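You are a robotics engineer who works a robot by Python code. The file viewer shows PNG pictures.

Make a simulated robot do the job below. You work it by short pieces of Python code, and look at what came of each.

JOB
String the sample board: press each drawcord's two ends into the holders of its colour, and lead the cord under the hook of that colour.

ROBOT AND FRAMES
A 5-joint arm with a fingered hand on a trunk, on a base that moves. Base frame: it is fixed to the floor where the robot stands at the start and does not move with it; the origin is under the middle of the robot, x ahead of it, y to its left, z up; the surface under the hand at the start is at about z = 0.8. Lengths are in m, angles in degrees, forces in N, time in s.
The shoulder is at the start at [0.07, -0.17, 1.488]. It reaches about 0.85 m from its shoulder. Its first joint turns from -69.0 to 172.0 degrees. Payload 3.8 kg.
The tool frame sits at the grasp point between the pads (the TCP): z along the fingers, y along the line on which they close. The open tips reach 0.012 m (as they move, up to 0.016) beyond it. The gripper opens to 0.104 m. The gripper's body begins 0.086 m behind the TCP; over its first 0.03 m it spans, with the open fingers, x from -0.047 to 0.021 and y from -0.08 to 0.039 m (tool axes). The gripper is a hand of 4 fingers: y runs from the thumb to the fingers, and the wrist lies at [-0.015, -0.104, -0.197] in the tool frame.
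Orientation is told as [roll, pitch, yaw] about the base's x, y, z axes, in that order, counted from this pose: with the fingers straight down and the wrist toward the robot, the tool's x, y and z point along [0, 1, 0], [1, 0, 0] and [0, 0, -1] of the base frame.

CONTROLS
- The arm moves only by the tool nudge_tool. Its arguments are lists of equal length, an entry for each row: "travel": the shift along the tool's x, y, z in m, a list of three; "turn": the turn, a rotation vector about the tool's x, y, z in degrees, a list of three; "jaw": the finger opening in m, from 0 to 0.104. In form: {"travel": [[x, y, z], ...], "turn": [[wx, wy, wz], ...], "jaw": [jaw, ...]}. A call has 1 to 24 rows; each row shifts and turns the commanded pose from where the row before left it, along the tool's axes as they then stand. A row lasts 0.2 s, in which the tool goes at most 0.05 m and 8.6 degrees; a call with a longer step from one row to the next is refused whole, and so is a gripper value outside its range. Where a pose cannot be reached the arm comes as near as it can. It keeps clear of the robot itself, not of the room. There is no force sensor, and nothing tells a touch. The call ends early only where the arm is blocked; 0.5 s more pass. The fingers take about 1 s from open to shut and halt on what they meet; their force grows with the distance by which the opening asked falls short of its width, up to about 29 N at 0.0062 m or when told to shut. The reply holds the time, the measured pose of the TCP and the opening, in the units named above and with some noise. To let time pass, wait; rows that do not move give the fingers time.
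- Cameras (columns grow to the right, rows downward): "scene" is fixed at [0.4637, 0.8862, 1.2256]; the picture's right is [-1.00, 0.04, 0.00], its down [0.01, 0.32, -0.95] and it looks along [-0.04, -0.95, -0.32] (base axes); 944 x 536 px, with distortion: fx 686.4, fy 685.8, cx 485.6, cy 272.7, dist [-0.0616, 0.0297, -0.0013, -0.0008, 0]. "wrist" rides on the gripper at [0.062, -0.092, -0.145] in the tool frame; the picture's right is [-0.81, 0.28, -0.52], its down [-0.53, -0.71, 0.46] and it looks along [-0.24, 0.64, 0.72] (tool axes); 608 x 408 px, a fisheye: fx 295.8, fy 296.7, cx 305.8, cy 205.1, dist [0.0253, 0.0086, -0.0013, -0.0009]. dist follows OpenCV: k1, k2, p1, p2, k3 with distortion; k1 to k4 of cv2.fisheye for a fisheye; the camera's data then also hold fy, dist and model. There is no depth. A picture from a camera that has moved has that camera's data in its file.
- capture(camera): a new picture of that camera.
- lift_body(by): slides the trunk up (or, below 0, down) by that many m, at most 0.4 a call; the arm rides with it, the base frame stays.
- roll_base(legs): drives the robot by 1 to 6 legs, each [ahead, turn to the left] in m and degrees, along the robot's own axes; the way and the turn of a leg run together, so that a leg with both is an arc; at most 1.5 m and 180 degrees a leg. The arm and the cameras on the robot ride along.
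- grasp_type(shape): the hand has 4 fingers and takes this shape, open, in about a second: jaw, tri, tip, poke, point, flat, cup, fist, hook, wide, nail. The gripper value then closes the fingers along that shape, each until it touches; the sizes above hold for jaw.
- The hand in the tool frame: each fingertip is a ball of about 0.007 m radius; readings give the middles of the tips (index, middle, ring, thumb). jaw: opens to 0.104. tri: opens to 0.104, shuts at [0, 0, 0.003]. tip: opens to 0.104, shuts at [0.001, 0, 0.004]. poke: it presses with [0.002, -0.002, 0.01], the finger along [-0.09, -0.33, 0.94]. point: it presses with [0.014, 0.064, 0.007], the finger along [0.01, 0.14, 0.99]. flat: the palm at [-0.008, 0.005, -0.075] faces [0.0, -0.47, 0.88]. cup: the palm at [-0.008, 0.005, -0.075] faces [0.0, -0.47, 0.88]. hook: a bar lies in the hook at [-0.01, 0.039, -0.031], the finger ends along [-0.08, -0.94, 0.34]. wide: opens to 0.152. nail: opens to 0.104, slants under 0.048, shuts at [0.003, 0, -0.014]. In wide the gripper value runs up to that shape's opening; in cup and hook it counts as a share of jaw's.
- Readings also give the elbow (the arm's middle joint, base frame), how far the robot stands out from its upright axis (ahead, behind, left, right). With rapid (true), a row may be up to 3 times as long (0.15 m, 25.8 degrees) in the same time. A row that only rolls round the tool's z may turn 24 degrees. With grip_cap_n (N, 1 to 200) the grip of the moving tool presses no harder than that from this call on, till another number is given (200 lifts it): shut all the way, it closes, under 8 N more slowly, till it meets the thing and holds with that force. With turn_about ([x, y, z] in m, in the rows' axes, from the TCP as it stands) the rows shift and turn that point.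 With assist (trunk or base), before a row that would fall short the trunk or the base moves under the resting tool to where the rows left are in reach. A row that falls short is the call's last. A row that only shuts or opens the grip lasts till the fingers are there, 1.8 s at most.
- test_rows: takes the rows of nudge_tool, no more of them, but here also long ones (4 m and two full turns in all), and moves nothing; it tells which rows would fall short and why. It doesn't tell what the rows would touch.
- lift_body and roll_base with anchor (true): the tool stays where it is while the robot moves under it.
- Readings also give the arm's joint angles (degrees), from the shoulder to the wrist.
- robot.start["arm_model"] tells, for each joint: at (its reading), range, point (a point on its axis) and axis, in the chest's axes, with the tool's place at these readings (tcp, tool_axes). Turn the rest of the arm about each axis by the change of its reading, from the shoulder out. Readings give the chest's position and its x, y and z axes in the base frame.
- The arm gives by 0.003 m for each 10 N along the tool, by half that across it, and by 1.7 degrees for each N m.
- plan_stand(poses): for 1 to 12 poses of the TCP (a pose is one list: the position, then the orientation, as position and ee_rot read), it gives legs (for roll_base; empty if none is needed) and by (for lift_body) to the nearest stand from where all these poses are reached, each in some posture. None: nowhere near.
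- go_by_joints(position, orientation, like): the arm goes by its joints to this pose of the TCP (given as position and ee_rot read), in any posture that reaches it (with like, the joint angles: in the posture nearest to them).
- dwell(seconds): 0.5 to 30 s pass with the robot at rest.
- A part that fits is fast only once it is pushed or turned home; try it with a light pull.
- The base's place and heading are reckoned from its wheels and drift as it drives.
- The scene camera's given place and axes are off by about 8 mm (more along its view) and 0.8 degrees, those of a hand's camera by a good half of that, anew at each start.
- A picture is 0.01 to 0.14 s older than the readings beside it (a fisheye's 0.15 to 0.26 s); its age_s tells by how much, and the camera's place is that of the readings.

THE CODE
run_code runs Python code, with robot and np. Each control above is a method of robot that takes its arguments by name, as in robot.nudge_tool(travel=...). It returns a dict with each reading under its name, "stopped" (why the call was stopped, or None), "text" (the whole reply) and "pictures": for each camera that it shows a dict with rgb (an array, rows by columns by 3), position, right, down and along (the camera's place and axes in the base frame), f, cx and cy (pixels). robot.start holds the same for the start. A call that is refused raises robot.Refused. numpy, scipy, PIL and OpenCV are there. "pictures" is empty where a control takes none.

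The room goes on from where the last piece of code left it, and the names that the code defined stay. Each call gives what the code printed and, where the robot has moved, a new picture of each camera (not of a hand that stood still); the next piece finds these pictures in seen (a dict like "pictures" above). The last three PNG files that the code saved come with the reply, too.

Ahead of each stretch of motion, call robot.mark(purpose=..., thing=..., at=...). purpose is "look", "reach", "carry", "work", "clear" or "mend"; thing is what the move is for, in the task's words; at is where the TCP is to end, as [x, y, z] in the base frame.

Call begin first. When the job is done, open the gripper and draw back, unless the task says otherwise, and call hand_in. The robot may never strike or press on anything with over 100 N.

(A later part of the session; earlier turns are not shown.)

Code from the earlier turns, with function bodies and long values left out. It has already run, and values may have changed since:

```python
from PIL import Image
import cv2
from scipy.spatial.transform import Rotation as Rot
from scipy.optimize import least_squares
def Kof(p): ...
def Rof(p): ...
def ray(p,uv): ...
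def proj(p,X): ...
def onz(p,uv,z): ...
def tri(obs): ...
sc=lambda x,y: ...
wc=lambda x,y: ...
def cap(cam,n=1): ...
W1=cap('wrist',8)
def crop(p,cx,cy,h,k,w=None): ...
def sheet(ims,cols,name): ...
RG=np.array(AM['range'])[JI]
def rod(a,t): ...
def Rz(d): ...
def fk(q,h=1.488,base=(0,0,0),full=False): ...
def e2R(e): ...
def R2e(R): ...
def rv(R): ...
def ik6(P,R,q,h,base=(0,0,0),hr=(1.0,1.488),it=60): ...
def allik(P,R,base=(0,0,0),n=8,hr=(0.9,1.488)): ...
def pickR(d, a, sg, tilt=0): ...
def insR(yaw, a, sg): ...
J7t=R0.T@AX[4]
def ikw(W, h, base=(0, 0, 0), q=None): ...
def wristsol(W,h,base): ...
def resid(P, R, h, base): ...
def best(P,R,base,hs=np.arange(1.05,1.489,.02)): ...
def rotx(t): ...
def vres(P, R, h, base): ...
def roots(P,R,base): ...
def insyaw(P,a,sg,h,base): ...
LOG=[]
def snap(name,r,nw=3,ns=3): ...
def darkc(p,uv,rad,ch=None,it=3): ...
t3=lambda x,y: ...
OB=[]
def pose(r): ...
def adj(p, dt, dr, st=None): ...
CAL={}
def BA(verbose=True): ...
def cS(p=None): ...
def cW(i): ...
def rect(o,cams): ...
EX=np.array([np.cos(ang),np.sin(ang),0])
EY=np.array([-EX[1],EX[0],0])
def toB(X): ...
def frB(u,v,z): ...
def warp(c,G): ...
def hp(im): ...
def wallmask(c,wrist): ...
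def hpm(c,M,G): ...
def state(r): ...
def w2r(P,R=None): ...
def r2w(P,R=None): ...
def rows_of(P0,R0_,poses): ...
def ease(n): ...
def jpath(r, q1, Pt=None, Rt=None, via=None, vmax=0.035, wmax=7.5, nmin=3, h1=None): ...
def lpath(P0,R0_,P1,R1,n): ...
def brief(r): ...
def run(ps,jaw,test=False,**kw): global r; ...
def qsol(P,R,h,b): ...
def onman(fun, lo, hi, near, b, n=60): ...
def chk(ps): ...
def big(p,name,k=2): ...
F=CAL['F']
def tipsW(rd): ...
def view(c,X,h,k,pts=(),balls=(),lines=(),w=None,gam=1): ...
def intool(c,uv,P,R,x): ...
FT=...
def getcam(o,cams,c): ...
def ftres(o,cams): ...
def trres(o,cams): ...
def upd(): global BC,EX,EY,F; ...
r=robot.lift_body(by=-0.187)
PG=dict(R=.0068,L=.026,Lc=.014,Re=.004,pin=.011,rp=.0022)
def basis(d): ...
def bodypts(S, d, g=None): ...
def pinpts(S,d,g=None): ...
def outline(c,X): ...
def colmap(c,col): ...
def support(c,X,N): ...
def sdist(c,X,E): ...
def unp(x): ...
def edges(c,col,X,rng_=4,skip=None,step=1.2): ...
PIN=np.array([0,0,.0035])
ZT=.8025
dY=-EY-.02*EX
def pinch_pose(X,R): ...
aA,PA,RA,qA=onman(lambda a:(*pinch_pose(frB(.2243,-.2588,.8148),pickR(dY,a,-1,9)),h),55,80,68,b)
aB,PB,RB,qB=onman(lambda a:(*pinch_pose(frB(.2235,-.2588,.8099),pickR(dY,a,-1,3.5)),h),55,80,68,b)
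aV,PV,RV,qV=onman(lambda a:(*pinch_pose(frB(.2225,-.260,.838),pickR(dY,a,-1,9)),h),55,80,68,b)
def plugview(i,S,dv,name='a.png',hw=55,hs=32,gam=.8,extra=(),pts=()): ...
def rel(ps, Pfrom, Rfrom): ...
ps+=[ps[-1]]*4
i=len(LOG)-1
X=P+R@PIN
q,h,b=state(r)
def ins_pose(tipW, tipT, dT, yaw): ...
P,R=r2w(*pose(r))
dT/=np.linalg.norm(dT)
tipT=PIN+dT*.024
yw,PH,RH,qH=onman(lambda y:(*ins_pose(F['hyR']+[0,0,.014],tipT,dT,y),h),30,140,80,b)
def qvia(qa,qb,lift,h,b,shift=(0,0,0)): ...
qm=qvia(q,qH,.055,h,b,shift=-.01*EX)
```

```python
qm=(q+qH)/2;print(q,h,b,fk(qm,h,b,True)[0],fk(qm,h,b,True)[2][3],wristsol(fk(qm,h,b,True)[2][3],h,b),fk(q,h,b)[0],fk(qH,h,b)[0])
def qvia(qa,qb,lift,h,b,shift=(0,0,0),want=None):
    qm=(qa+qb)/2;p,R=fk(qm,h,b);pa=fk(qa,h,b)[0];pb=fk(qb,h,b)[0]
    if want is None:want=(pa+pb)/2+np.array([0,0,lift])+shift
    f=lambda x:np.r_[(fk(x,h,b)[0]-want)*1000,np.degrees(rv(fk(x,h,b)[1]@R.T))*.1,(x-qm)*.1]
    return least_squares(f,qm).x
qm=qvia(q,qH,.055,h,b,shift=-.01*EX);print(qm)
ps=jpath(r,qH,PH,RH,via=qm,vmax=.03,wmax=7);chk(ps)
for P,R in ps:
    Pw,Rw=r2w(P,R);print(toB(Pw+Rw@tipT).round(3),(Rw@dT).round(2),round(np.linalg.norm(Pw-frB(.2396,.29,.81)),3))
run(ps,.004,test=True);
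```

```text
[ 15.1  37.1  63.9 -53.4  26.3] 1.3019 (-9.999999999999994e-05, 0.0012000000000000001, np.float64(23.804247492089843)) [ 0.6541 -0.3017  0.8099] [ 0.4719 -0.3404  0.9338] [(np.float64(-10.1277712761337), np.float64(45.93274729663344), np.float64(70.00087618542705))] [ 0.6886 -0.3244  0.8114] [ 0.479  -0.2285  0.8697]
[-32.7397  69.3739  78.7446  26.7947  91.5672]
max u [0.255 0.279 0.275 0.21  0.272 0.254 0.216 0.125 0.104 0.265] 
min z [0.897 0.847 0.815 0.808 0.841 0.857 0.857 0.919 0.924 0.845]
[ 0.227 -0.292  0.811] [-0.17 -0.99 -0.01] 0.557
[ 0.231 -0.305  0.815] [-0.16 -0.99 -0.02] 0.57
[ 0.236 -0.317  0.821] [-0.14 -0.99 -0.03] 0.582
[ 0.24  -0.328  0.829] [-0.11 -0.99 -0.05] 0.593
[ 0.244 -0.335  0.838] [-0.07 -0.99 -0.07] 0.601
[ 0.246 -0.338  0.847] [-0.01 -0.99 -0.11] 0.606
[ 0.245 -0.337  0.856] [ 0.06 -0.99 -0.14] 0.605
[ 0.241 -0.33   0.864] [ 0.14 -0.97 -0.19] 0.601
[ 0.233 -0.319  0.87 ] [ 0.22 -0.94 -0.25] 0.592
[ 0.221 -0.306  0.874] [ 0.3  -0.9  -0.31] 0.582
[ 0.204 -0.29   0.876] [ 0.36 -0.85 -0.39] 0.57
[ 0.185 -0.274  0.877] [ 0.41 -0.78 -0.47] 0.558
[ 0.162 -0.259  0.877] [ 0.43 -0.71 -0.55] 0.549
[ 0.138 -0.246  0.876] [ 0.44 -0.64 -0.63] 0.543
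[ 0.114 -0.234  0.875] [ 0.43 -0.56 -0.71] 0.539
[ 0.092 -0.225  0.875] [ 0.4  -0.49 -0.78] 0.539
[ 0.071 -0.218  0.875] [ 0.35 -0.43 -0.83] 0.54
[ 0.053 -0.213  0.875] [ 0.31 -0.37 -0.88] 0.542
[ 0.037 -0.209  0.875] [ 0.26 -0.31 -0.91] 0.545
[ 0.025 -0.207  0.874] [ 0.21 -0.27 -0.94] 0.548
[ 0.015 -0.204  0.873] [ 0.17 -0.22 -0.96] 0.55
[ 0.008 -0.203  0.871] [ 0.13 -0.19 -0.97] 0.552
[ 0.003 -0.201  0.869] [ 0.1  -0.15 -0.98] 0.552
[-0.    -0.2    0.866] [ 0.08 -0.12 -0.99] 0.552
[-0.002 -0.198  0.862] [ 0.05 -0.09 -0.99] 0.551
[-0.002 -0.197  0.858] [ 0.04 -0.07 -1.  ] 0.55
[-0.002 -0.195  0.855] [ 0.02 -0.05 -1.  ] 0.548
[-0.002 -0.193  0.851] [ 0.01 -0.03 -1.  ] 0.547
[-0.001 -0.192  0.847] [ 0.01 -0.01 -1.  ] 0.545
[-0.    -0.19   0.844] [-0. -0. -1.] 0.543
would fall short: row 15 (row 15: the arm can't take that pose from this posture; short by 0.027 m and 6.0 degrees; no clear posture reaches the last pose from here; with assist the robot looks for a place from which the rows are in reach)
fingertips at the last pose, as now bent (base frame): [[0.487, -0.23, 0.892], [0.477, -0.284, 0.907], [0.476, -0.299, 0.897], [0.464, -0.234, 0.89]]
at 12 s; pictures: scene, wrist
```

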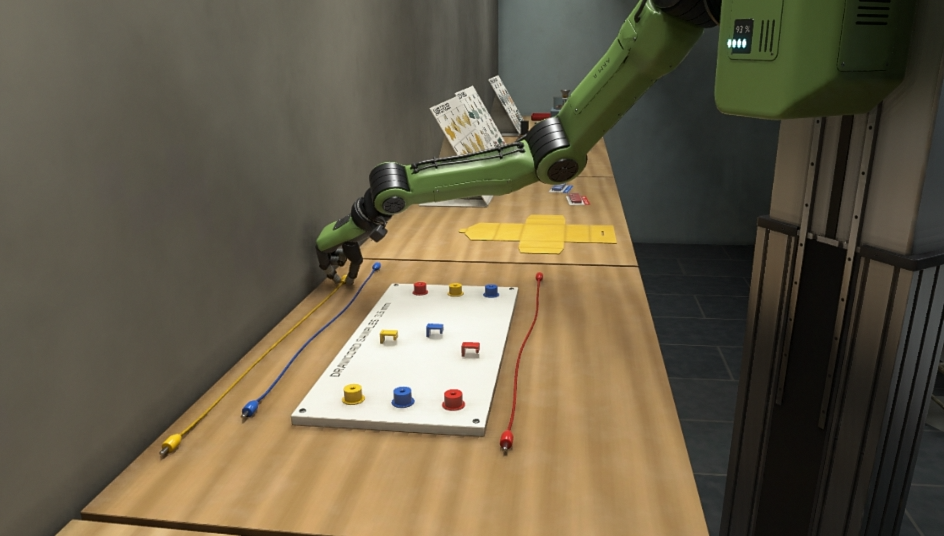

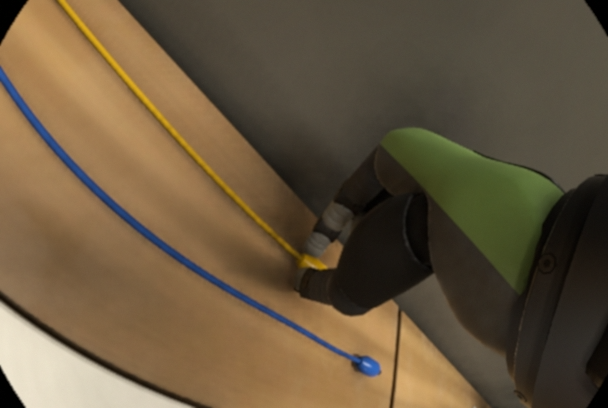

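```python
def tst(ps,jaw=.004):
    P0,R0_=pose(r);tr,tu=rows_of(P0,R0_,ps);return robot.test_rows(travel=tr,turn=tu,jaw=[jaw]*len(ps))['text'].split('\n')[0]
def cpath(r,q1,pos,n,Pt=None,Rt=None,h1=None,pt=np.zeros(3),ts=None):
    # the tool point pt follows pos(t) (reckoned frame); the two spare joints' worth of freedom is spent on smooth joint motion
    q,h,b=state(r);P0,R0_=pose(r);h1=h if h1 is None else h1
    pa,ra=fk(q,h,b);pb,rb=fk(q1,h1,b)
    if Pt is None:Pt,Rt=pb,rb
    ts=ease(n) if ts is None else ts;out=[];qs=[];qq=q.copy();w=rv(rb@ra.T)
    for t in ts:
        off=(1-t)*(P0-pa)+t*(Pt-pb);hh=h+(h1-h)*t;want=pos(t)-off;qn=q+(q1-q)*t;Rn=Rot.from_rotvec(w*t).as_matrix()@ra
        def f(x):
            p,R=fk(x,hh,b);return np.r_[(p+R@pt-want)*3000,np.degrees(rv(R@Rn.T))*1.,(x-qn)*.5]
        qq=least_squares(f,np.clip(qq,RG[:,0]+2.1,RG[:,1]-2.1),bounds=(RG[:,0]+2,RG[:,1]-2)).x;p,R=fk(qq,hh,b);qs.append(qq)
        out.append((p+off,Rot.from_rotvec((1-t)*rv(R0_@ra.T)+t*rv(Rt@rb.T)).as_matrix()@R))
    if abs(ts[-1]-1)<1e-9:out[-1]=(Pt,Rt)
    return out,np.array(qs)
def bez(*C):
    C=[np.array(c,float) for c in C]
    def f(t):
        c=list(C)
        while len(c)>1:c=[a*(1-t)+b_*t for a,b_ in zip(c[:-1],c[1:])]
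        return c[0]
    return f
P0=pose(r)[0];UP=np.array([0,0,1.])
ps,qs=cpath(r,qH,bez(P0,P0+.09*UP-.03*EX,PH+.07*UP+.05*EX,PH),20,PH,RH)
print(qs.round(0));print(tst(ps))
print(robot.plan_stand(poses=[list(PH)+list(R2e(RH))]))
```

```text
[[ 14.  38.  66. -54.  28.]
 [ 12.  39.  70. -55.  31.]
 [  8.  40.  74. -55.  35.]
 [  4.  42.  80. -54.  41.]
 [ -1.  45.  85. -52.  48.]
 [ -9.  50.  90. -46.  58.]
 [-17.  56.  94. -36.  71.]
 [-26.  65.  95. -25.  86.]
 [-33.  73.  92.  -9. 100.]
 [-36.  75.  86.   9. 108.]
 [-37.  75.  83.  20. 112.]
 [-37.  73.  82.  26. 115.]
 [-37.  71.  81.  31. 117.]
 [-37.  69.  80.  35. 119.]
 [-37.  66.  80.  37. 120.]
 [-37.  63.  79.  39. 120.]
 [-37.  61.  79.  40. 121.]
 [-36.  58.  78.  41. 121.]
 [-36.  56.  77.  42. 121.]
 [-35.  55.  76.  43. 121.]]
would fall short: row 11, 12, 13, 14, 19 (row 11: the arm can't take that pose from this posture; short by 0.017 m and 6.0 degrees; no clear posture reaches the last pose from here; with assist the robot looks for a place from which the rows are in reach)
{'stopped': None, 'text': 'legs: []\nby: 0.0', 'legs': [], 'by': 0.0, 'pictures': {}}
at 12 s; pictures: scene, wrist
```

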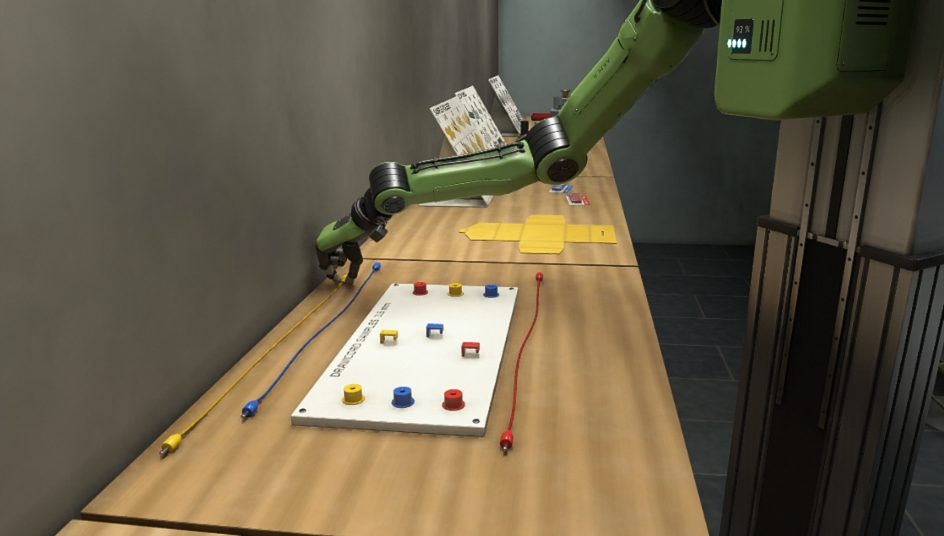

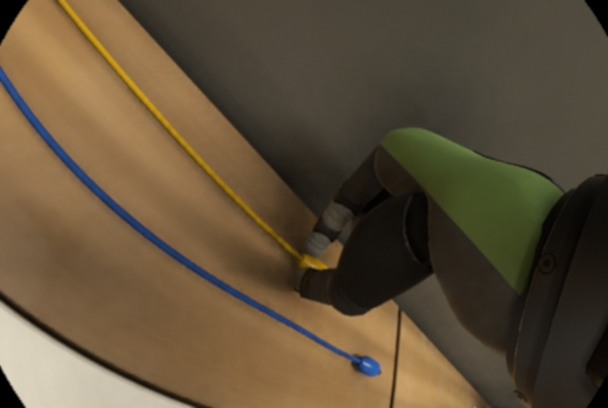

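```python
for n in (10,11,12,16,20):print(n,tst(ps[:n]))
print()
q,h,b=state(r)
def jtest(qe,n=16):
    pp=[fk(q+(np.array(qe)-q)*t,h,b) for t in np.arange(1,n+1)/n];return tst(rel(pp,*fk(q,h,b)))
for qe in (qH,[-35,55,76,43,26],[-35,55,76,0,121],[-35,55,76,20,121],[15,37,64,43,121],[-20,45,76,43,121],[-35,55,76,-30,60]):print(np.round(qe),jtest(qe))
```

```text
10 every row is in reach
11 would fall short: row 11 (row 11: the arm can't take that pose from this posture; short by 0.017 m and 6.0 degrees; no clear posture reaches the last pose from here; with assist the robot looks for a place from which the rows are in reach)
12 would fall short: row 11, 12 (row 11: the arm can't take that pose from this posture; short by 0.017 m and 6.0 degrees; no clear posture reaches the last pose from here; it does with the tool turned by [-24.0, 14.0, 12.0] degrees about the base axes; with assist the robot looks for a place from which the rows are in reach)
16 would fall short: row 11, 12, 13, 14 (row 11: the arm can't take that pose from this posture; short by 0.017 m and 6.0 degrees; no clear posture reaches the last pose from here; with assist the robot looks for a place from which the rows are in reach)
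20 would fall short: row 11, 12, 13, 14, 19 (row 11: the arm can't take that pose from this posture; short by 0.017 m and 6.0 degrees; no clear posture reaches the last pose from here; with assist the robot looks for a place from which the rows are in reach)

[-35.  55.  76.  43. 121.] would fall short: row 15 (row 15: the arm can't take that pose from this posture; short by 0.012 m and 2.0 degrees; no clear posture reaches the last pose from here; with assist the robot looks for a place from which the rows are in reach)
[-35  55  76  43  26] would fall short: row 16 (row 16: the arm can't take that pose from this posture; short by 0.029 m and 5.0 degrees; no clear posture reaches the last pose from here; with assist the robot looks for a place from which the rows are in reach)
[-35  55  76   0 121] every row is in reach
[-35  55  76  20 121] would fall short: row 16 (row 16: the arm can't take that pose from this posture; short by 0.013 m and 3.0 degrees; no clear posture reaches the last pose from here; it does with the tool turned by [14.0, -5.0, -1.0] degrees about the base axes; with assist the robot looks for a place from which the rows are in reach)
[ 15  37  64  43 121] every row is in reach
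[-20  45  76  43 121] every row is in reach
[-35  55  76 -30  60] every row is in reach
at 12 s; pictures: scene, wrist
```

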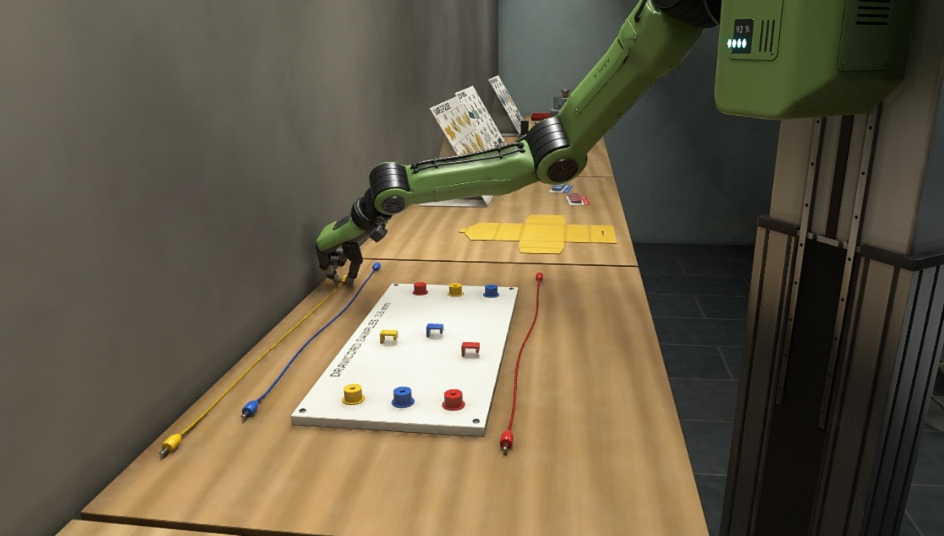

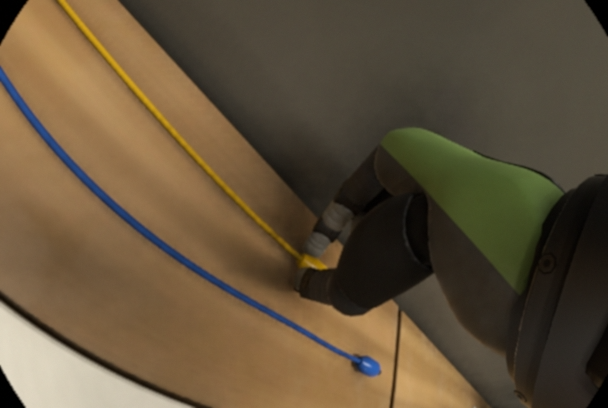

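```python
def short(t): return t[:110].replace("the arm can't take that pose from this posture;",'') if 'short' not in t else t.replace("the arm can't take that pose from this posture;",'').replace('with assist the robot looks for a place from which the rows are in reach','')[18:]
def jt2(qe,n=20,rep=4,hh=None):
    hh=hh or h
    pp=[fk(q+(np.array(qe)-q)*t,h+(hh-h)*t,b) for t in np.arange(1,n+1)/n];pp+=[pp[-1]]*rep;return short(tst(rel(pp,*fk(q,h,b))))
for q6 in (10,20,30,43,55):print(q6,jt2([-35,55,76,q6,121]))
for q1 in (-25,-30,-40,-45):print('q1',q1,jt2([q1,55,76,43,121]))
for q2 in (35,45,65):print('q2',q2,jt2([-35,q2,76,43,121]))
for hh in (1.32,1.34,1.36,1.38):
    yw_,P_,R_,q_=onman(lambda y:(*ins_pose(F['hyR']+[0,0,.014],tipT,dT,y),hh),30,140,80,b);print(hh,round(yw_),q_.round(),jt2(q_), '|',jt2(q_,hh=hh))
```

```text
10 every row is in reach
20 every row is in reach
30 every row is in reach
43 every row is in reach
55 row 17 (row 17:  short by 0.028 m and 6.0 degrees; no clear posture reaches the last pose from here; )
q1 -25 every row is in reach
q1 -30 every row is in reach
q1 -40 row 17 (row 17:  short by 0.026 m and 6.0 degrees; no clear posture reaches the last pose from here; )
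q1 -45 row 17 (row 17:  short by 0.027 m and 6.0 degrees; no clear posture reaches the last pose from here; )
q2 35 every row is in reach
q2 45 every row is in reach
q2 65 row 17 (row 17:  short by 0.024 m and 6.0 degrees; no clear posture reaches the last pose from here; )
1.32 83 [-34.  51.  75.  41. 120.] every row is in reach | row 13, 16, 20 (row 13:  short by 0.01 m and 2.0 degrees; no clear posture reaches the last pose from here; it does with the tool turned by [15.0, -2.0, 0.0] degrees about the base axes; )
1.34 79 [-32.  47.  73.  39. 118.] every row is in reach | row 12, 14, 16, 18, 20 (row 12:  short by 0.009 m and 2.0 degrees; no clear posture reaches the last pose from here; )
1.36 76 [-30.  43.  70.  39. 116.] every row is in reach | row 12, 14, 16, 17, 19, 20 (row 12:  short by 0.01 m and 2.0 degrees; no clear posture reaches the last pose from here; )
1.38 73 [-28.  40.  66.  39. 113.] every row is in reach | row 12, 14, 16, 17, 18, 19, 20 (row 12:  short by 0.01 m and 2.0 degrees; no clear posture reaches the last pose from here; it does with the tool turned by [2.0, 5.0, 14.0] degrees about the base axes; )
at 12 s; pictures: scene, wrist
```

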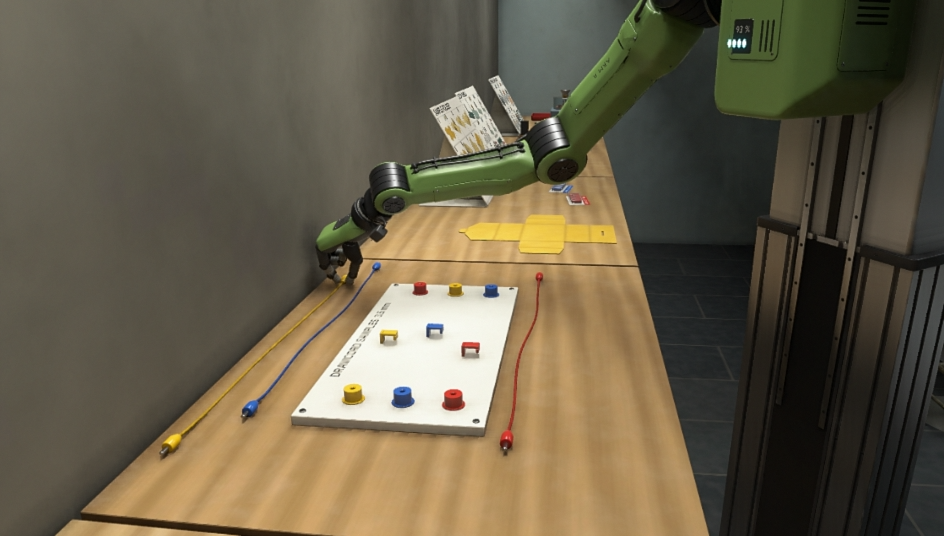

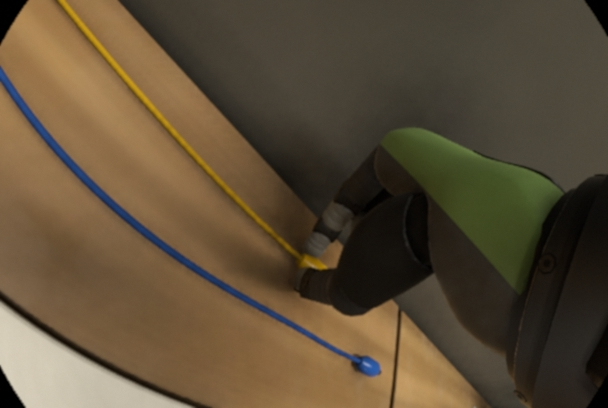

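```python
P0,R0r=pose(r)
for st_ in (.002,.005,.01):print('up',st_,short(tst([(P0+UP*st_*k,R0r) for k in range(1,25)])))
n_=fk(q,h,b,True)[3][3];j_=R0r@J7t;ax_=np.cross(n_,j_)
for st_ in (.25,.5,1):
    for sg in (1,-1):print('tilt',sg*st_,short(tst([(P0,rod(ax_,np.radians(sg*st_*k))@R0r) for k in range(1,25)])))
for n in (12,16,18,22,24):print(n,jt2([-45,55,76,43,121],n=n,rep=0))
```

```text
up 0.002 row 13 (row 13:  short by 0.004 m and 1.0 degrees; the last pose is in reach with the trunk moved by 0.05 m; )
up 0.005 row 6, 11, 16, 22 (row 6:  short by 0.007 m and 1.0 degrees; no clear posture reaches the last pose from here; it does with the base -0.1 m ahead and 0.0 to the left and the trunk moved by -0.15; it does with the tool turned by [-3.0, -14.0, 5.0] degrees about the base axes; )
up 0.01 row 3, 6, 9, 12, 15, 18, 21, 24 (row 3:  short by 0.011 m and 1.0 degrees; no clear posture reaches the last pose from here; it does with the base -0.1 m ahead and 0.0 to the left; it does with the tool turned by [-8.0, 12.0, -4.0] degrees about the base axes; )
tilt 0.25 every row is in reach
tilt -0.25 every row is in reach
tilt 0.5 every row is in reach
tilt -0.5 every row is in reach
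tilt 1 every row is in reach
tilt -1 every row is in reach
12 row 11, 12 (row 11:  short by 0.023 m and 5.0 degrees; no clear posture reaches the last pose from here; )
16 row 14 (row 14:  short by 0.013 m and 2.0 degrees; no clear posture reaches the last pose from here; )
18 row 15 (row 15:  short by 0.011 m and 2.0 degrees; no clear posture reaches the last pose from here; )
22 row 21 (row 21:  short by 0.014 m and 3.0 degrees; no clear posture reaches the last pose from here; )
24 every row is in reach
at 12 s; pictures: scene, wrist
```

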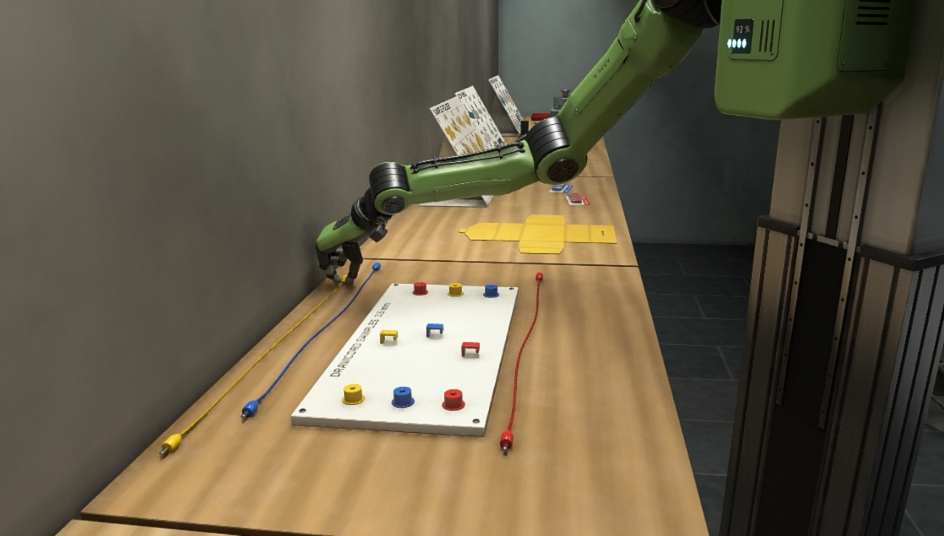

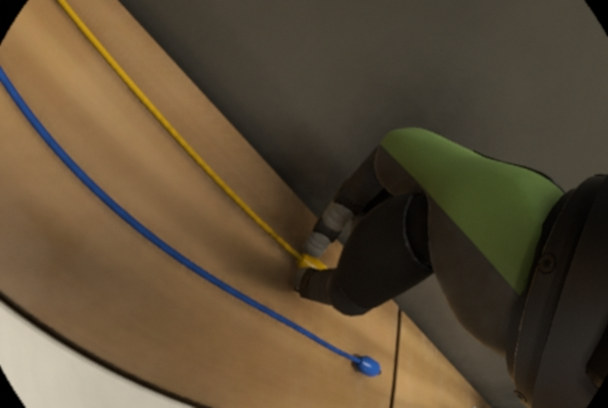

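```python
def retime(ps,qs,P0,R0_,q0_,n):
    # resample a dense path evenly (eased) in a joint/tool metric
    Ps=np.array([P0]+[p for p,_ in ps]);Rs=Rot.from_matrix([R0_]+[x for _,x in ps]);Q=np.vstack([q0_,qs])
    ds=np.sqrt((np.diff(Q,axis=0)**2).sum(1)+(np.linalg.norm(np.diff(Ps,axis=0),axis=1)*400)**2);S=np.r_[0,np.cumsum(ds)];S/=S[-1]
    from scipy.spatial.transform import Slerp
    t=np.clip(ease(n),0,1);Rn=Slerp(S,Rs)(t).as_matrix();Pn=np.array([np.interp(t,S,Ps[:,k]) for k in range(3)]).T
    return list(zip(Pn,Rn)),np.array([np.interp(t,S,Q[:,k]) for k in range(5)]).T
def steps(ps):
    tr,tu=rows_of(*pose(r),ps);return round(np.linalg.norm(tr,axis=1).max(),4),round(np.linalg.norm(tu,axis=1).max(),2)
P0,R0r=pose(r)
posf=bez(P0,P0+.08*UP-.04*EX,PH+.055*UP+.05*EX,PH)
dps,dqs=cpath(r,qH,posf,60,PH,RH,ts=np.arange(1,61)/60)
k=33
ps,qs=retime(dps[:k],dqs[:k],P0,R0r,q,20);print(qs.round(0)[::2],steps(ps));chk(ps);print(tst(ps))
for P,R in ps[::2]+ps[-1:]:
    Pw,Rw=r2w(P,R);print(toB(Pw+Rw@tipT).round(3),(Rw@dT).round(2),round(np.linalg.norm(Pw-frB(.2396,.29,.81)),3))
```

```text
[[ 14.  38.  66. -54.  28.]
 [ 10.  39.  72. -55.  33.]
 [  4.  42.  80. -54.  41.]
 [ -4.  46.  87. -50.  51.]
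 [-13.  52.  92. -41.  64.]
 [-21.  59.  94. -31.  77.]
 [-28.  66.  94. -20.  90.]
 [-33.  71.  92.  -8. 100.]
 [-35.  73.  88.   4. 105.]
 [-36.  74.  86.  12. 109.]] (np.float64(0.0097), np.float64(4.67))
max u [0.252 0.27  0.256 0.187 0.26  0.251 0.213 0.124 0.105 0.253] 
min z [0.897 0.846 0.815 0.809 0.841 0.897 0.915 0.923 0.997 0.85 ]
would fall short: row 17 (row 17: the arm can't take that pose from this posture; short by 0.006 m and 2.0 degrees; no clear posture reaches the last pose from here; it does with the base 0.2 m ahead and 0.0 to the left and the trunk moved by 0.15; with assist the robot looks for a place from which the rows are in reach)
[ 0.221 -0.281  0.811] [-0.18 -0.98 -0.01] 0.546
[ 0.214 -0.28   0.822] [-0.19 -0.98 -0.03] 0.546
[ 0.203 -0.278  0.835] [-0.19 -0.98 -0.09] 0.545
[ 0.191 -0.273  0.846] [-0.15 -0.97 -0.17] 0.543
[ 0.178 -0.268  0.854] [-0.07 -0.96 -0.28] 0.541
[ 0.165 -0.261  0.86 ] [ 0.02 -0.91 -0.4 ] 0.54
[ 0.151 -0.254  0.865] [ 0.09 -0.85 -0.52] 0.538
[ 0.138 -0.246  0.867] [ 0.13 -0.77 -0.63] 0.536
[ 0.125 -0.239  0.869] [ 0.15 -0.67 -0.72] 0.535
[ 0.113 -0.233  0.87 ] [ 0.15 -0.59 -0.79] 0.535
[ 0.108 -0.231  0.871] [ 0.15 -0.57 -0.81] 0.534
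at 12 s; pictures: scene, wrist
```

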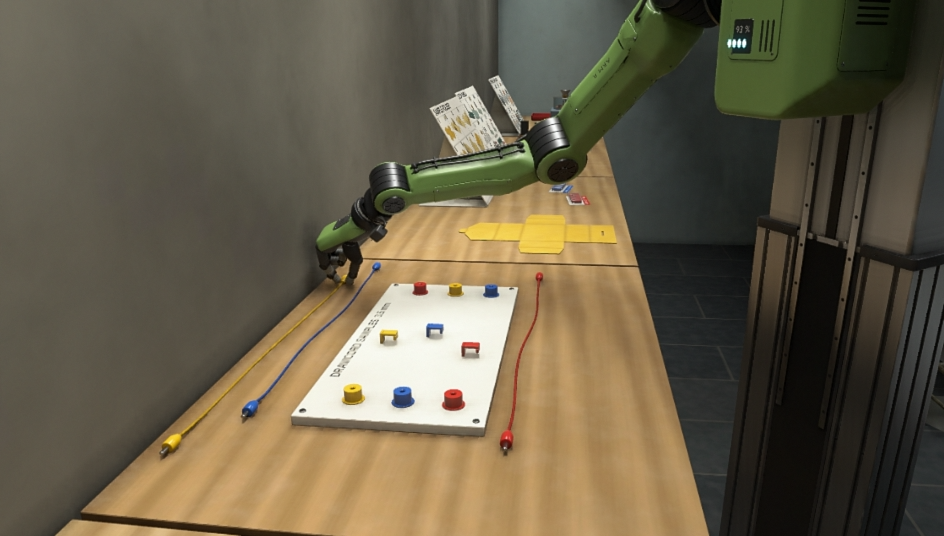

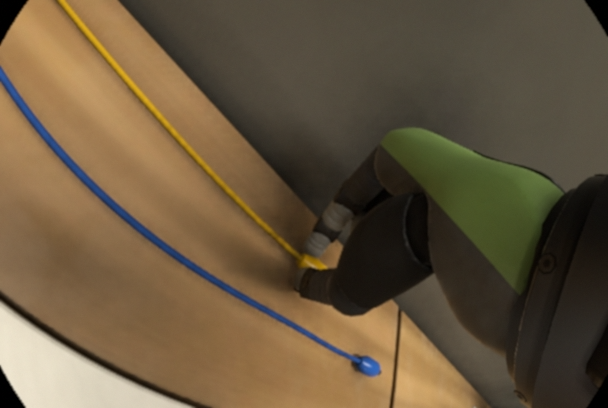

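```python
def de(qq):
    P,R=fk(qq,h,b);return (qsol(P,R,h+.002,b)[0]-qsol(P,R,h-.002,b)[0])/.4
print([(int(x[1]),int(x[3]),round(float(de(x)),2)) for x in dqs[::3]])
print([round(float(de(q+(np.array([-45,55,76,43,121])-q)*t)),2) for t in np.arange(1,21)/20])
def qrows(qs):
    # poses straight from the joint model, re-based on the present reading
    q,h,b=state(r);P0,R0_=pose(r);pa,ra=fk(q,h,b);D=R0_@ra.T
    return [(P0+D@(p-pa),D@R) for p,R in (fk(x,h,b) for x in qs)]
for n in (12,14,16,18,20,22,24):
    ps,qs=retime(dps[:k],dqs[:k],P0,R0r,q,n);print(n,steps(ps),short(tst(ps))[:50],'|',short(tst(qrows(qs)))[:50])
print(np.degrees(rv(fk(q,h,b)[1]@R0r.T)),fk(q,h,b)[0]-P0,qsol(P0,R0r,h,b))
```

```text
[(37, -53, -0.79), (39, -54, -0.82), (41, -54, -0.86), (43, -52, -0.89), (47, -48, -0.84), (52, -41, -0.65), (57, -33, -0.23), (63, -24, 0.51), (69, -13, 1.7), (72, -1, 3.21), (73, 9, 4.05), (73, 16, 4.37), (72, 22, 4.42), (70, 26, 4.32), (69, 30, 4.12), (67, 32, 3.87), (65, 35, 3.61), (62, 37, 3.33), (59, 39, 3.07), (56, 41, 2.81)]
[-0.77, -0.75, -0.7, -0.63, -0.53, -0.41, -0.26, -0.09, 0.11, 0.32, 0.56, 0.81, 1.07, 1.34, 1.62, 1.9, 2.18, 2.44, 2.7, 2.93]
12 (np.float64(0.0162), np.float64(7.75)) every row is in reach | every row is in reach
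14 (np.float64(0.0139), np.float64(6.62)) every row is in reach | every row is in reach
16 (np.float64(0.0121), np.float64(5.81)) row 16 (row 16:  short by 0.008 m and 3.0 degrees; | every row is in reach
18 (np.float64(0.0108), np.float64(5.18)) row 17 (row 17:  short by 0.009 m and 3.0 degrees; | row 17 (row 17:  short by 0.009 m and 3.0 degrees;
20 (np.float64(0.0097), np.float64(4.67)) row 17 (row 17:  short by 0.006 m and 2.0 degrees; | every row is in reach
22 (np.float64(0.0089), np.float64(4.22)) every row is in reach | every row is in reach
24 (np.float64(0.0081), np.float64(3.88)) every row is in reach | every row is in reach
[ 0.0728 -0.0235 -0.0554] [-0.0006  0.0012  0.0004] (np.float64(0.02234267200336123), array([ 15.2609,  37.1395,  63.4864, -53.1158,  26.1111]))
at 12 s; pictures: scene, wrist
```

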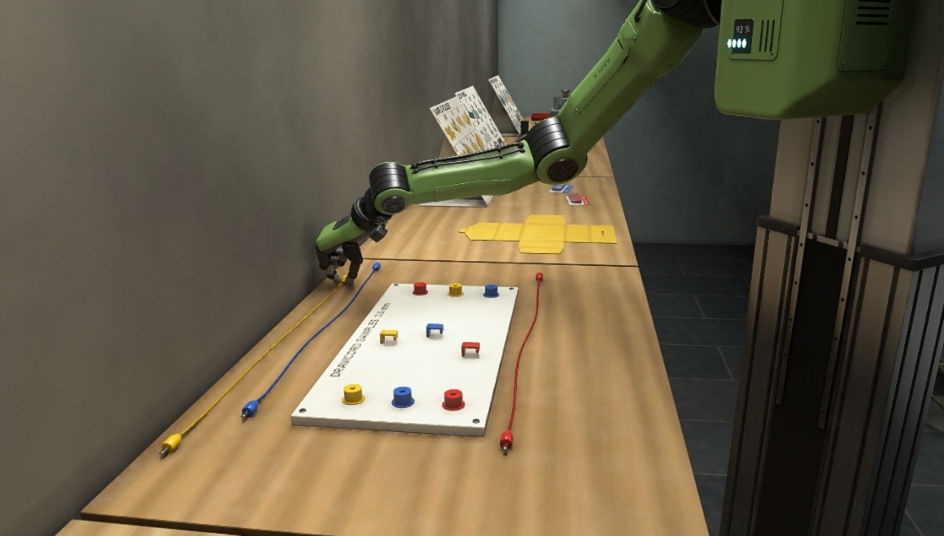

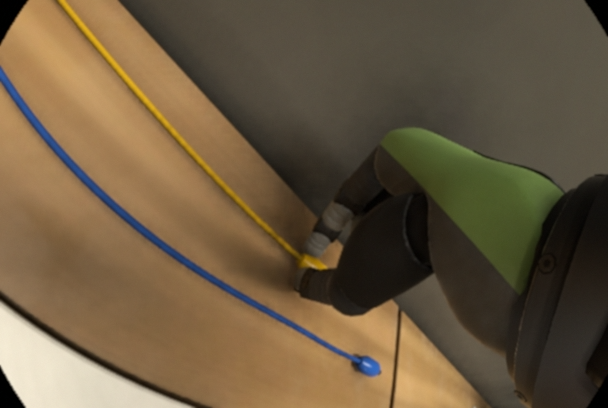

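```python
robot.mark(purpose='carry',thing='yellow drawcord, right end',at=PH.round(3).tolist())
ps,qs=retime(dps[:k],dqs[:k],P0,R0r,q,14);ps=qrows(qs)
run(ps,.004);print(qs[-1],r['fingertips'])
d=snap('carry yR mid',r,4,8);i=len(LOG)-1
P,R=r2w(*pose(r));plugview(i,P+R@(tipT-dT*.012),R@dT,hw=40,hs=22)
```

```text
t 15.5 stopped None P [ 0.5761 -0.272   0.8912] B [ 0.1031 -0.2211  0.8912] e [34.5, -9.0, 1.2] w 0.0112 q [-36.7  73.7  85.   14.  110. ] h 1.3008
["joints allow a turn about the tool's z of: [0.0, 0.0]"]
  err mm [-0.1 -0.5 -1.7] deg [-0.32  0.19 -0.15]
[-36.4803  73.4397  84.9196  14.3064 109.9208] [[0.0005, 0.0114, 0.0034], [-0.0089, -0.0041, -0.0513], [-0.0254, -0.0075, -0.0599], [-0.0002, -0.0115, 0.002]]
at 16 s; pictures: scene, wrist, a.png
```

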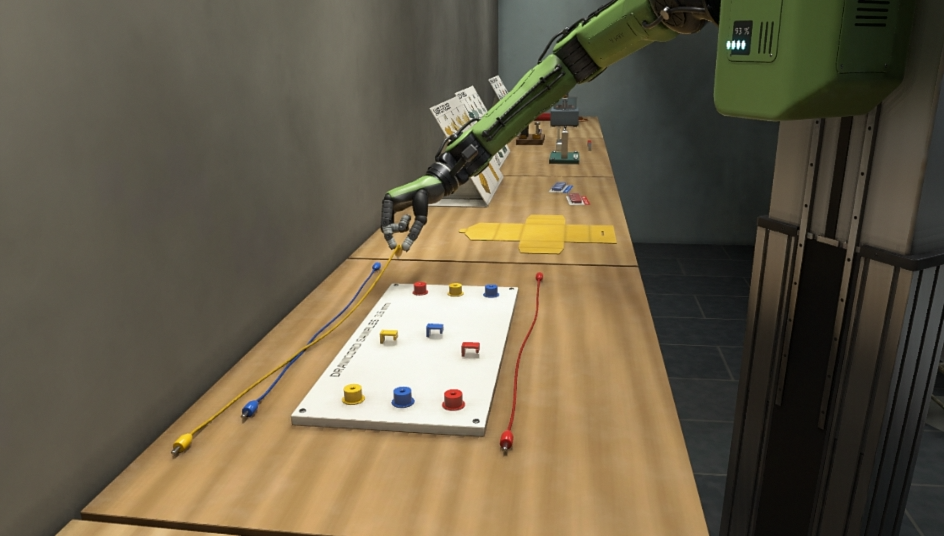

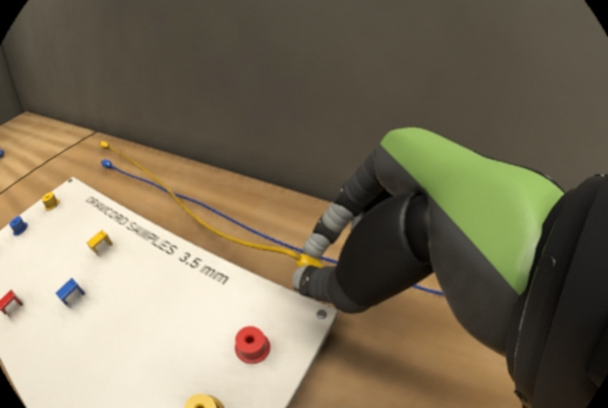

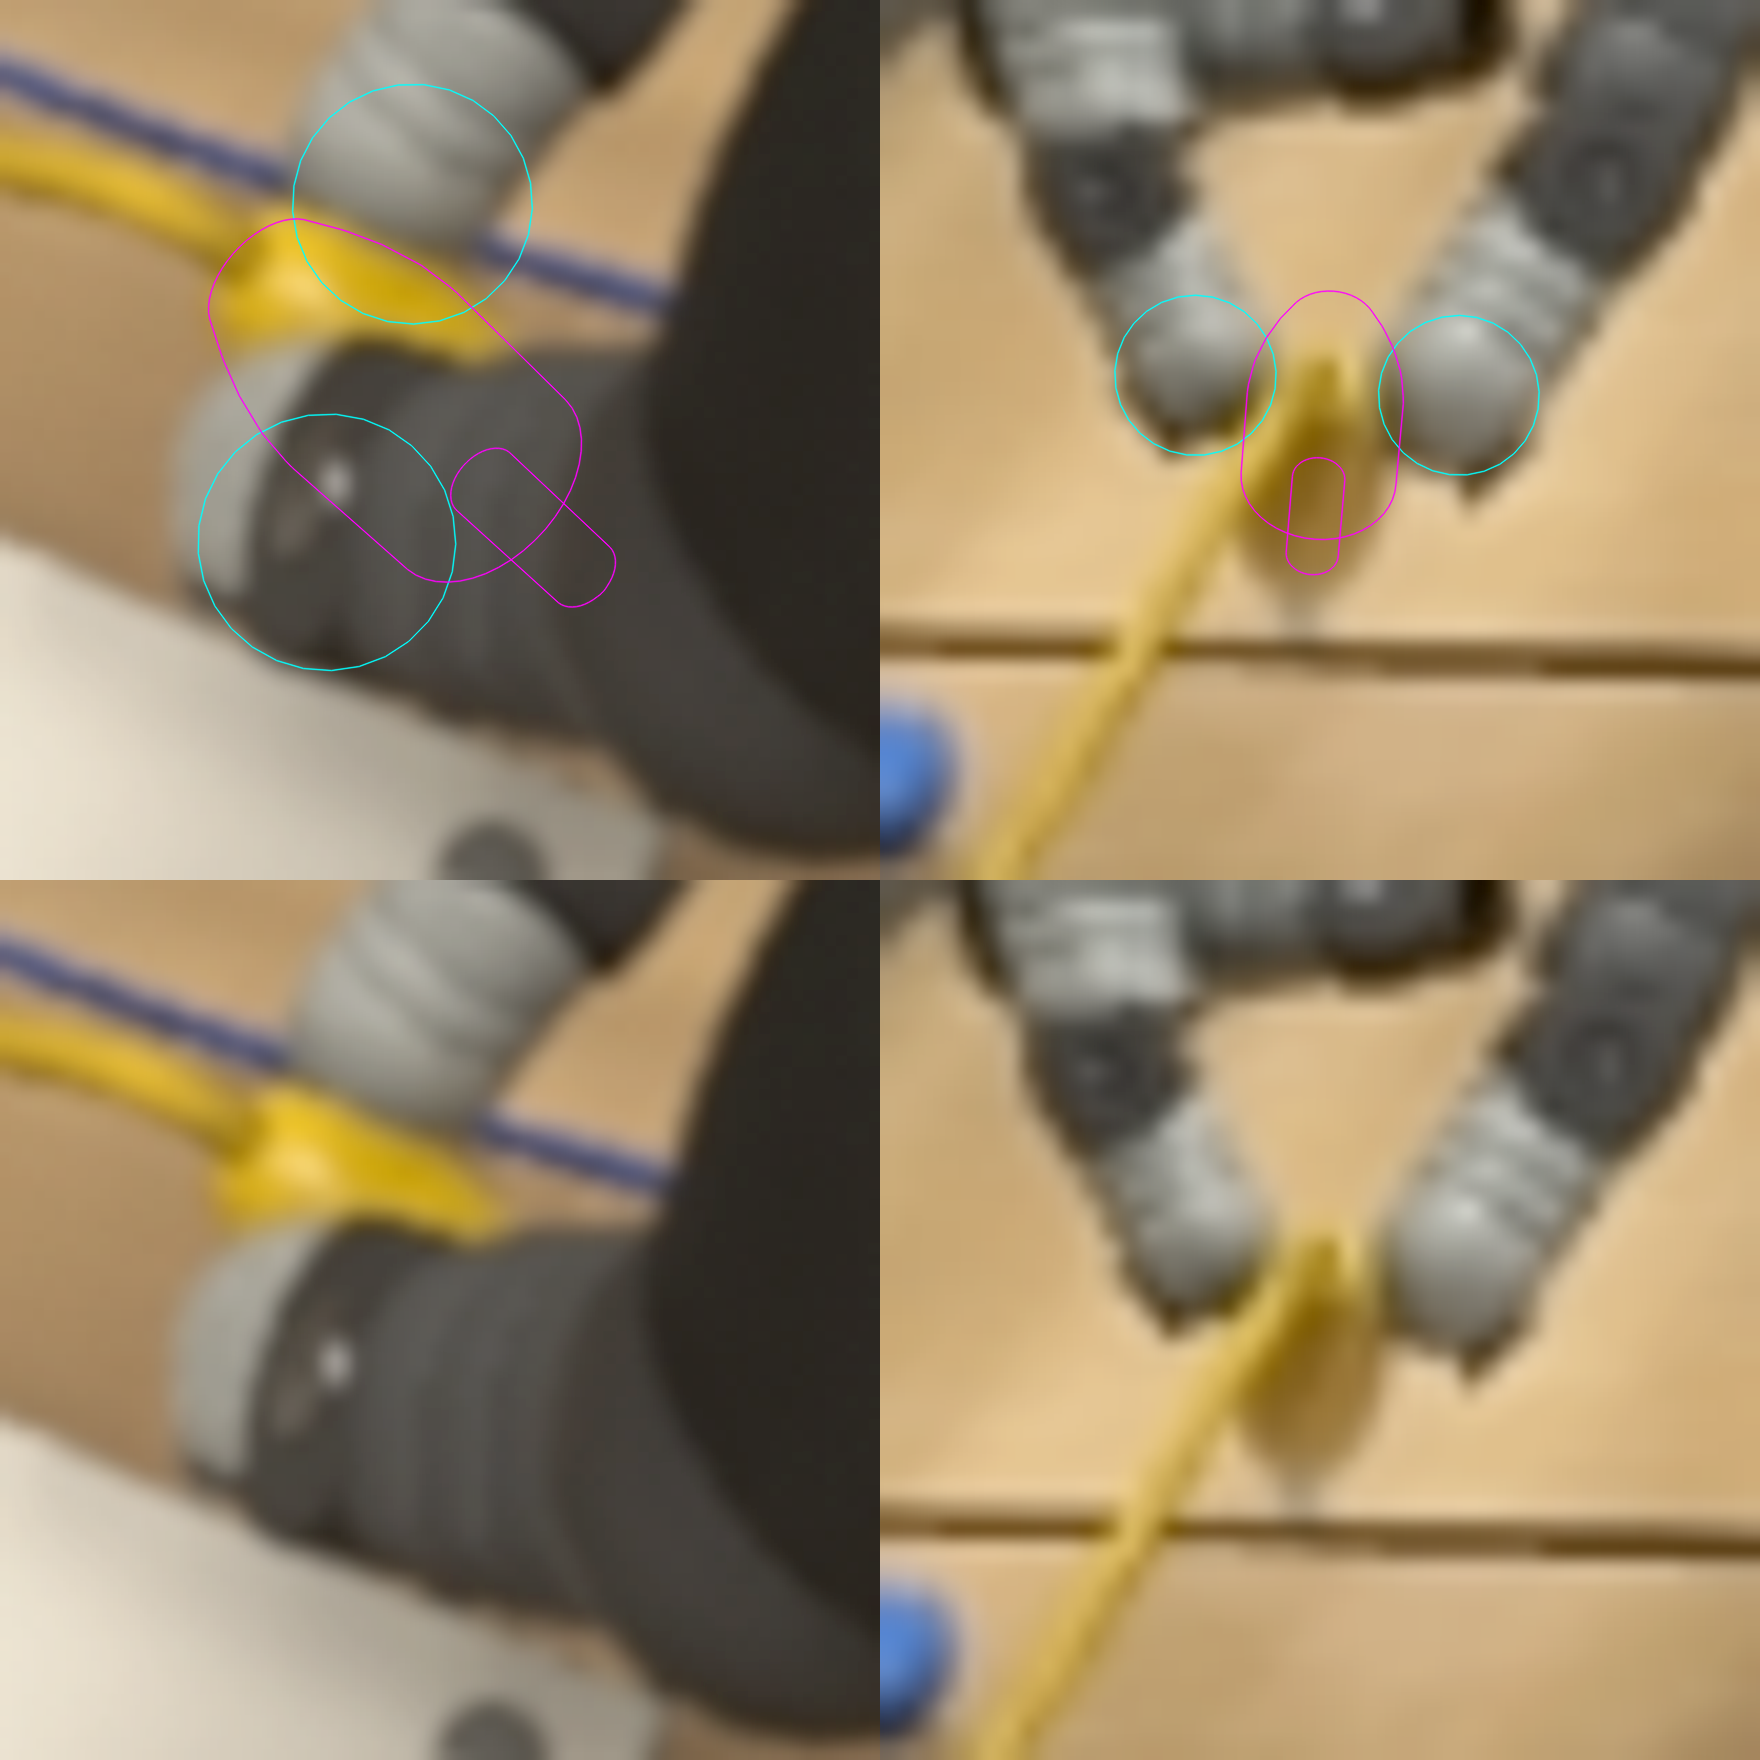

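```python
vw=plugview(i,P+R@(tipT-dT*.012),R@dT,hw=40,hs=22)
PO=[]  # plug observations: (log index, 'W'/'S', kind, uv)
def addpo(i,cam,v,kind,pts):
    for p in pts:PO.append((i,cam,kind,v.inv(*p)))
addpo(i,'W',vw[0],'tail',[(262,262)]);addpo(i,'W',vw[0],'edge',[(290,208),(340,225),(400,255),(450,290),(505,340),(215,295),(225,335)])
addpo(i,'S',vw[1],'tail',[(445,355)]);addpo(i,'S',vw[1],'edge',[(503,430),(503,500),(490,560),(360,520),(372,570),(430,605)]);addpo(i,'S',vw[1],'tip',[(422,630)])
def addfeat(i,names,show=True,name='b.png'):
    ims=[];c=cW(i)
    for f in names:
        dist=np.linalg.norm(F[f]-c['position']);rad=max(2.5,c['f']*(.0052 if f[0]=='h' else .0075)/dist);u0=proj(c,F[f]);u=darkc(LOG[i]['w'],u0,rad)
        OB[:]=[o for o in OB if not (o[0]==i and o[1]==f)];OB.append((i,f,u));print(f,(u-u0).round(1),end=' ')
        hh=int(max(8,rad*2.6));kk=200//hh;im=np.array(crop(c,round(u[0]),round(u[1]),hh,kk));o=((u-np.round(u)+hh+.5)*kk).astype(int);cv2.drawMarker(im,tuple(int(i) for i in o),(0,255,0),cv2.MARKER_CROSS,14,1);ims.append(Image.fromarray(im))
    print()
    if show:sheet(ims,min(4,len(ims)),name)
addfeat(i,['hrR','hyL','hbL','s1','s3'])
FT+=[(i,'S',0,vw[1].inv(318,372),.5),(i,'S',3,vw[1].inv(585,393),.6)]
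BA();upd()
def fitplug(obs,S0,d0,sdd=.3,ysd=.001):
    li=sorted({o[0] for o in obs if o[1]=='S'});e1,e2=basis(d0)
    def un(x):d=d0+x[3]*e1+x[4]*e2;return x[:3],d/np.linalg.norm(d)
    def f(x):
        S,d=un(x);out=[]
        for j,cam in sorted({o[:2] for o in obs}):
            P,R=r2w(*pose(LOG[j]['r']))
            if cam=='W':c=cTool();Sw,dw=S,d;off=0
            else:
                c=cS();Sw,dw=P+R@S,R@d;off=x[5+2*li.index(j):7+2*li.index(j)]
            for kind in ('edge','tail','tip','pin','sh'):
                U=np.array([o[3] for o in obs if o[:3]==(j,cam,kind)])
                if not len(U):continue
                U=U+off;sd=.5 if cam=='W' else .3
                if kind=='edge':out+=list(sdist(c,bodypts(Sw,dw),U)/sd)
                elif kind=='pin':
                    a,b_=proj(c,[Sw,Sw+dw*.012]);n=np.array([b_[1]-a[1],a[0]-b_[0]]);n/=np.linalg.norm(n);out+=list((U-a)@n/(sd*.6))
                else:out+=list(((proj(c,Sw+dw*{'tail':-PG['L'],'tip':PG['pin']-.0003,'sh':0}[kind])-U)/(sd*(1.6 if kind=='tail' else .8))).ravel())
        t=(PIN-S)@d;ax=S+d*t
        return np.r_[out,x[5:]/.35,x[3:5]/sdd,ax[1]/ysd,np.linalg.norm((ax-PIN)[[0,2]])/.003]
    sol=least_squares(f,np.r_[S0,0,0,np.zeros(2*len(li))],x_scale=np.r_[[1e-3]*3,.05,.05,[.5]*2*len(li)],loss='soft_l1',f_scale=1.5);S,d=un(sol.x)
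    C=np.linalg.inv(sol.jac.T@sol.jac);Jt=np.c_[np.eye(3),.012*e1,.012*e2];sd=np.sqrt(np.diag(Jt@C[:5,:5]@Jt.T))
    t=(PIN-S)@d;print('S',S,'d',d,'a',round(np.degrees(np.arctan2(abs(d[0]),d[2])),1),'tip',S+d*.012,'sd',(sd*1e3).round(1),'pinch from shoulder',round(-t*1e3,1),'axis off',((S+d*t-PIN)*1e3).round(1),'cost',round(sol.cost,1),'off',sol.x[5:].round(1));return S,d
_M=[(pose(L['r'])[1].T@(L['w']['position']-pose(L['r'])[0]),pose(L['r'])[1].T@Rof(L['w'])) for L in LOG];print(np.array([m[0] for m in _M]))
def cTool():
    p=dict(W1);p['position']=np.mean([m[0] for m in _M[1:]],0);p['right'],p['down'],p['along']=Rot.from_matrix([m[1] for m in _M[1:]]).mean().as_matrix().T
    return adj(p,CAL['W'][:3],CAL['W'][3:])
Sg,dg=fitplug(PO,tipT-dT*.009,dT)
P,R=r2w(*pose(r));plugview(i,P+R@Sg,R@dg,hw=40,hs=22);
```

```text
hrR [ 1.5 -2.6] hyL [1.6 6.2] hbL [2.6 6. ] s1 [ 3.  -2.4] s3 [ 0.7 -1.9] 
cost 99.95912930756117 32 S [ 0.0003  0.0019 -0.0062 -0.0029 -0.0066  0.0087] W [-0.0043 -0.0038  0.0015 -0.006  -0.0043  0.0064] sdW [0.0008 0.0008 0.0009 0.0021 0.0024 0.0022] 
zh 0.8303266724902996 0.0006487345125160467 zs 0.8161730957825384 st [[ 0.     -0.     -0.    ]
 [-0.0009 -0.0002  0.0032]]
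{'hrR': [0.5407, -0.2315], 'hyR': [0.4795, -0.2217], 'hbR': [0.4183, -0.2118], 'hyL': [0.6022, 0.1454], 'hbL': [0.5411, 0.1554], 'hrL': [0.4799, 0.1653], 's1': [0.587, -0.2738], 's2': [0.3816, -0.2405], 's3': [0.6598, 0.1706], 's4': [0.4539, 0.2037]} [0.0014 0.0015]
big [(6, 'hrR', [0.4, 0.7]), (6, 'hyL', [-0.1, -1.1]), (6, 's3', [0.1, 4.0])]
n {0: [0.0, -0.0, -0.0, -0.2, 0.0, 0.2], 1: [-0.6, -0.6, 0.3, 0.2, -0.9, -1.1], 2: [0.3, 0.1, 0.5, 0.3, 3.2, -2.4], 3: [-0.1, -0.1, -0.1, 0.5, -0.2, 0.1], 6: [0.2, 0.5, -0.8, -1.1, -1.8, 21.1]}
[[ 0.0614 -0.0908 -0.1443]
 [ 0.0624 -0.0913 -0.1445]
 [ 0.0615 -0.0914 -0.1446]
 [ 0.0613 -0.0926 -0.1438]
 [ 0.0615 -0.0911 -0.1455]
 [ 0.0617 -0.092  -0.1463]
 [ 0.0621 -0.0911 -0.147 ]]
S [-0.0114  0.001   0.0132] d [-0.8964 -0.0236  0.4426] a 63.7 tip [-0.0222  0.0007  0.0185] sd [0.6 0.6 0.8] pinch from shoulder 14.5 axis off [1.6 1.3 3.3] cost 10.3 off [-0.1 -0.3]
at 16 s; pictures: b.png, a.png
```

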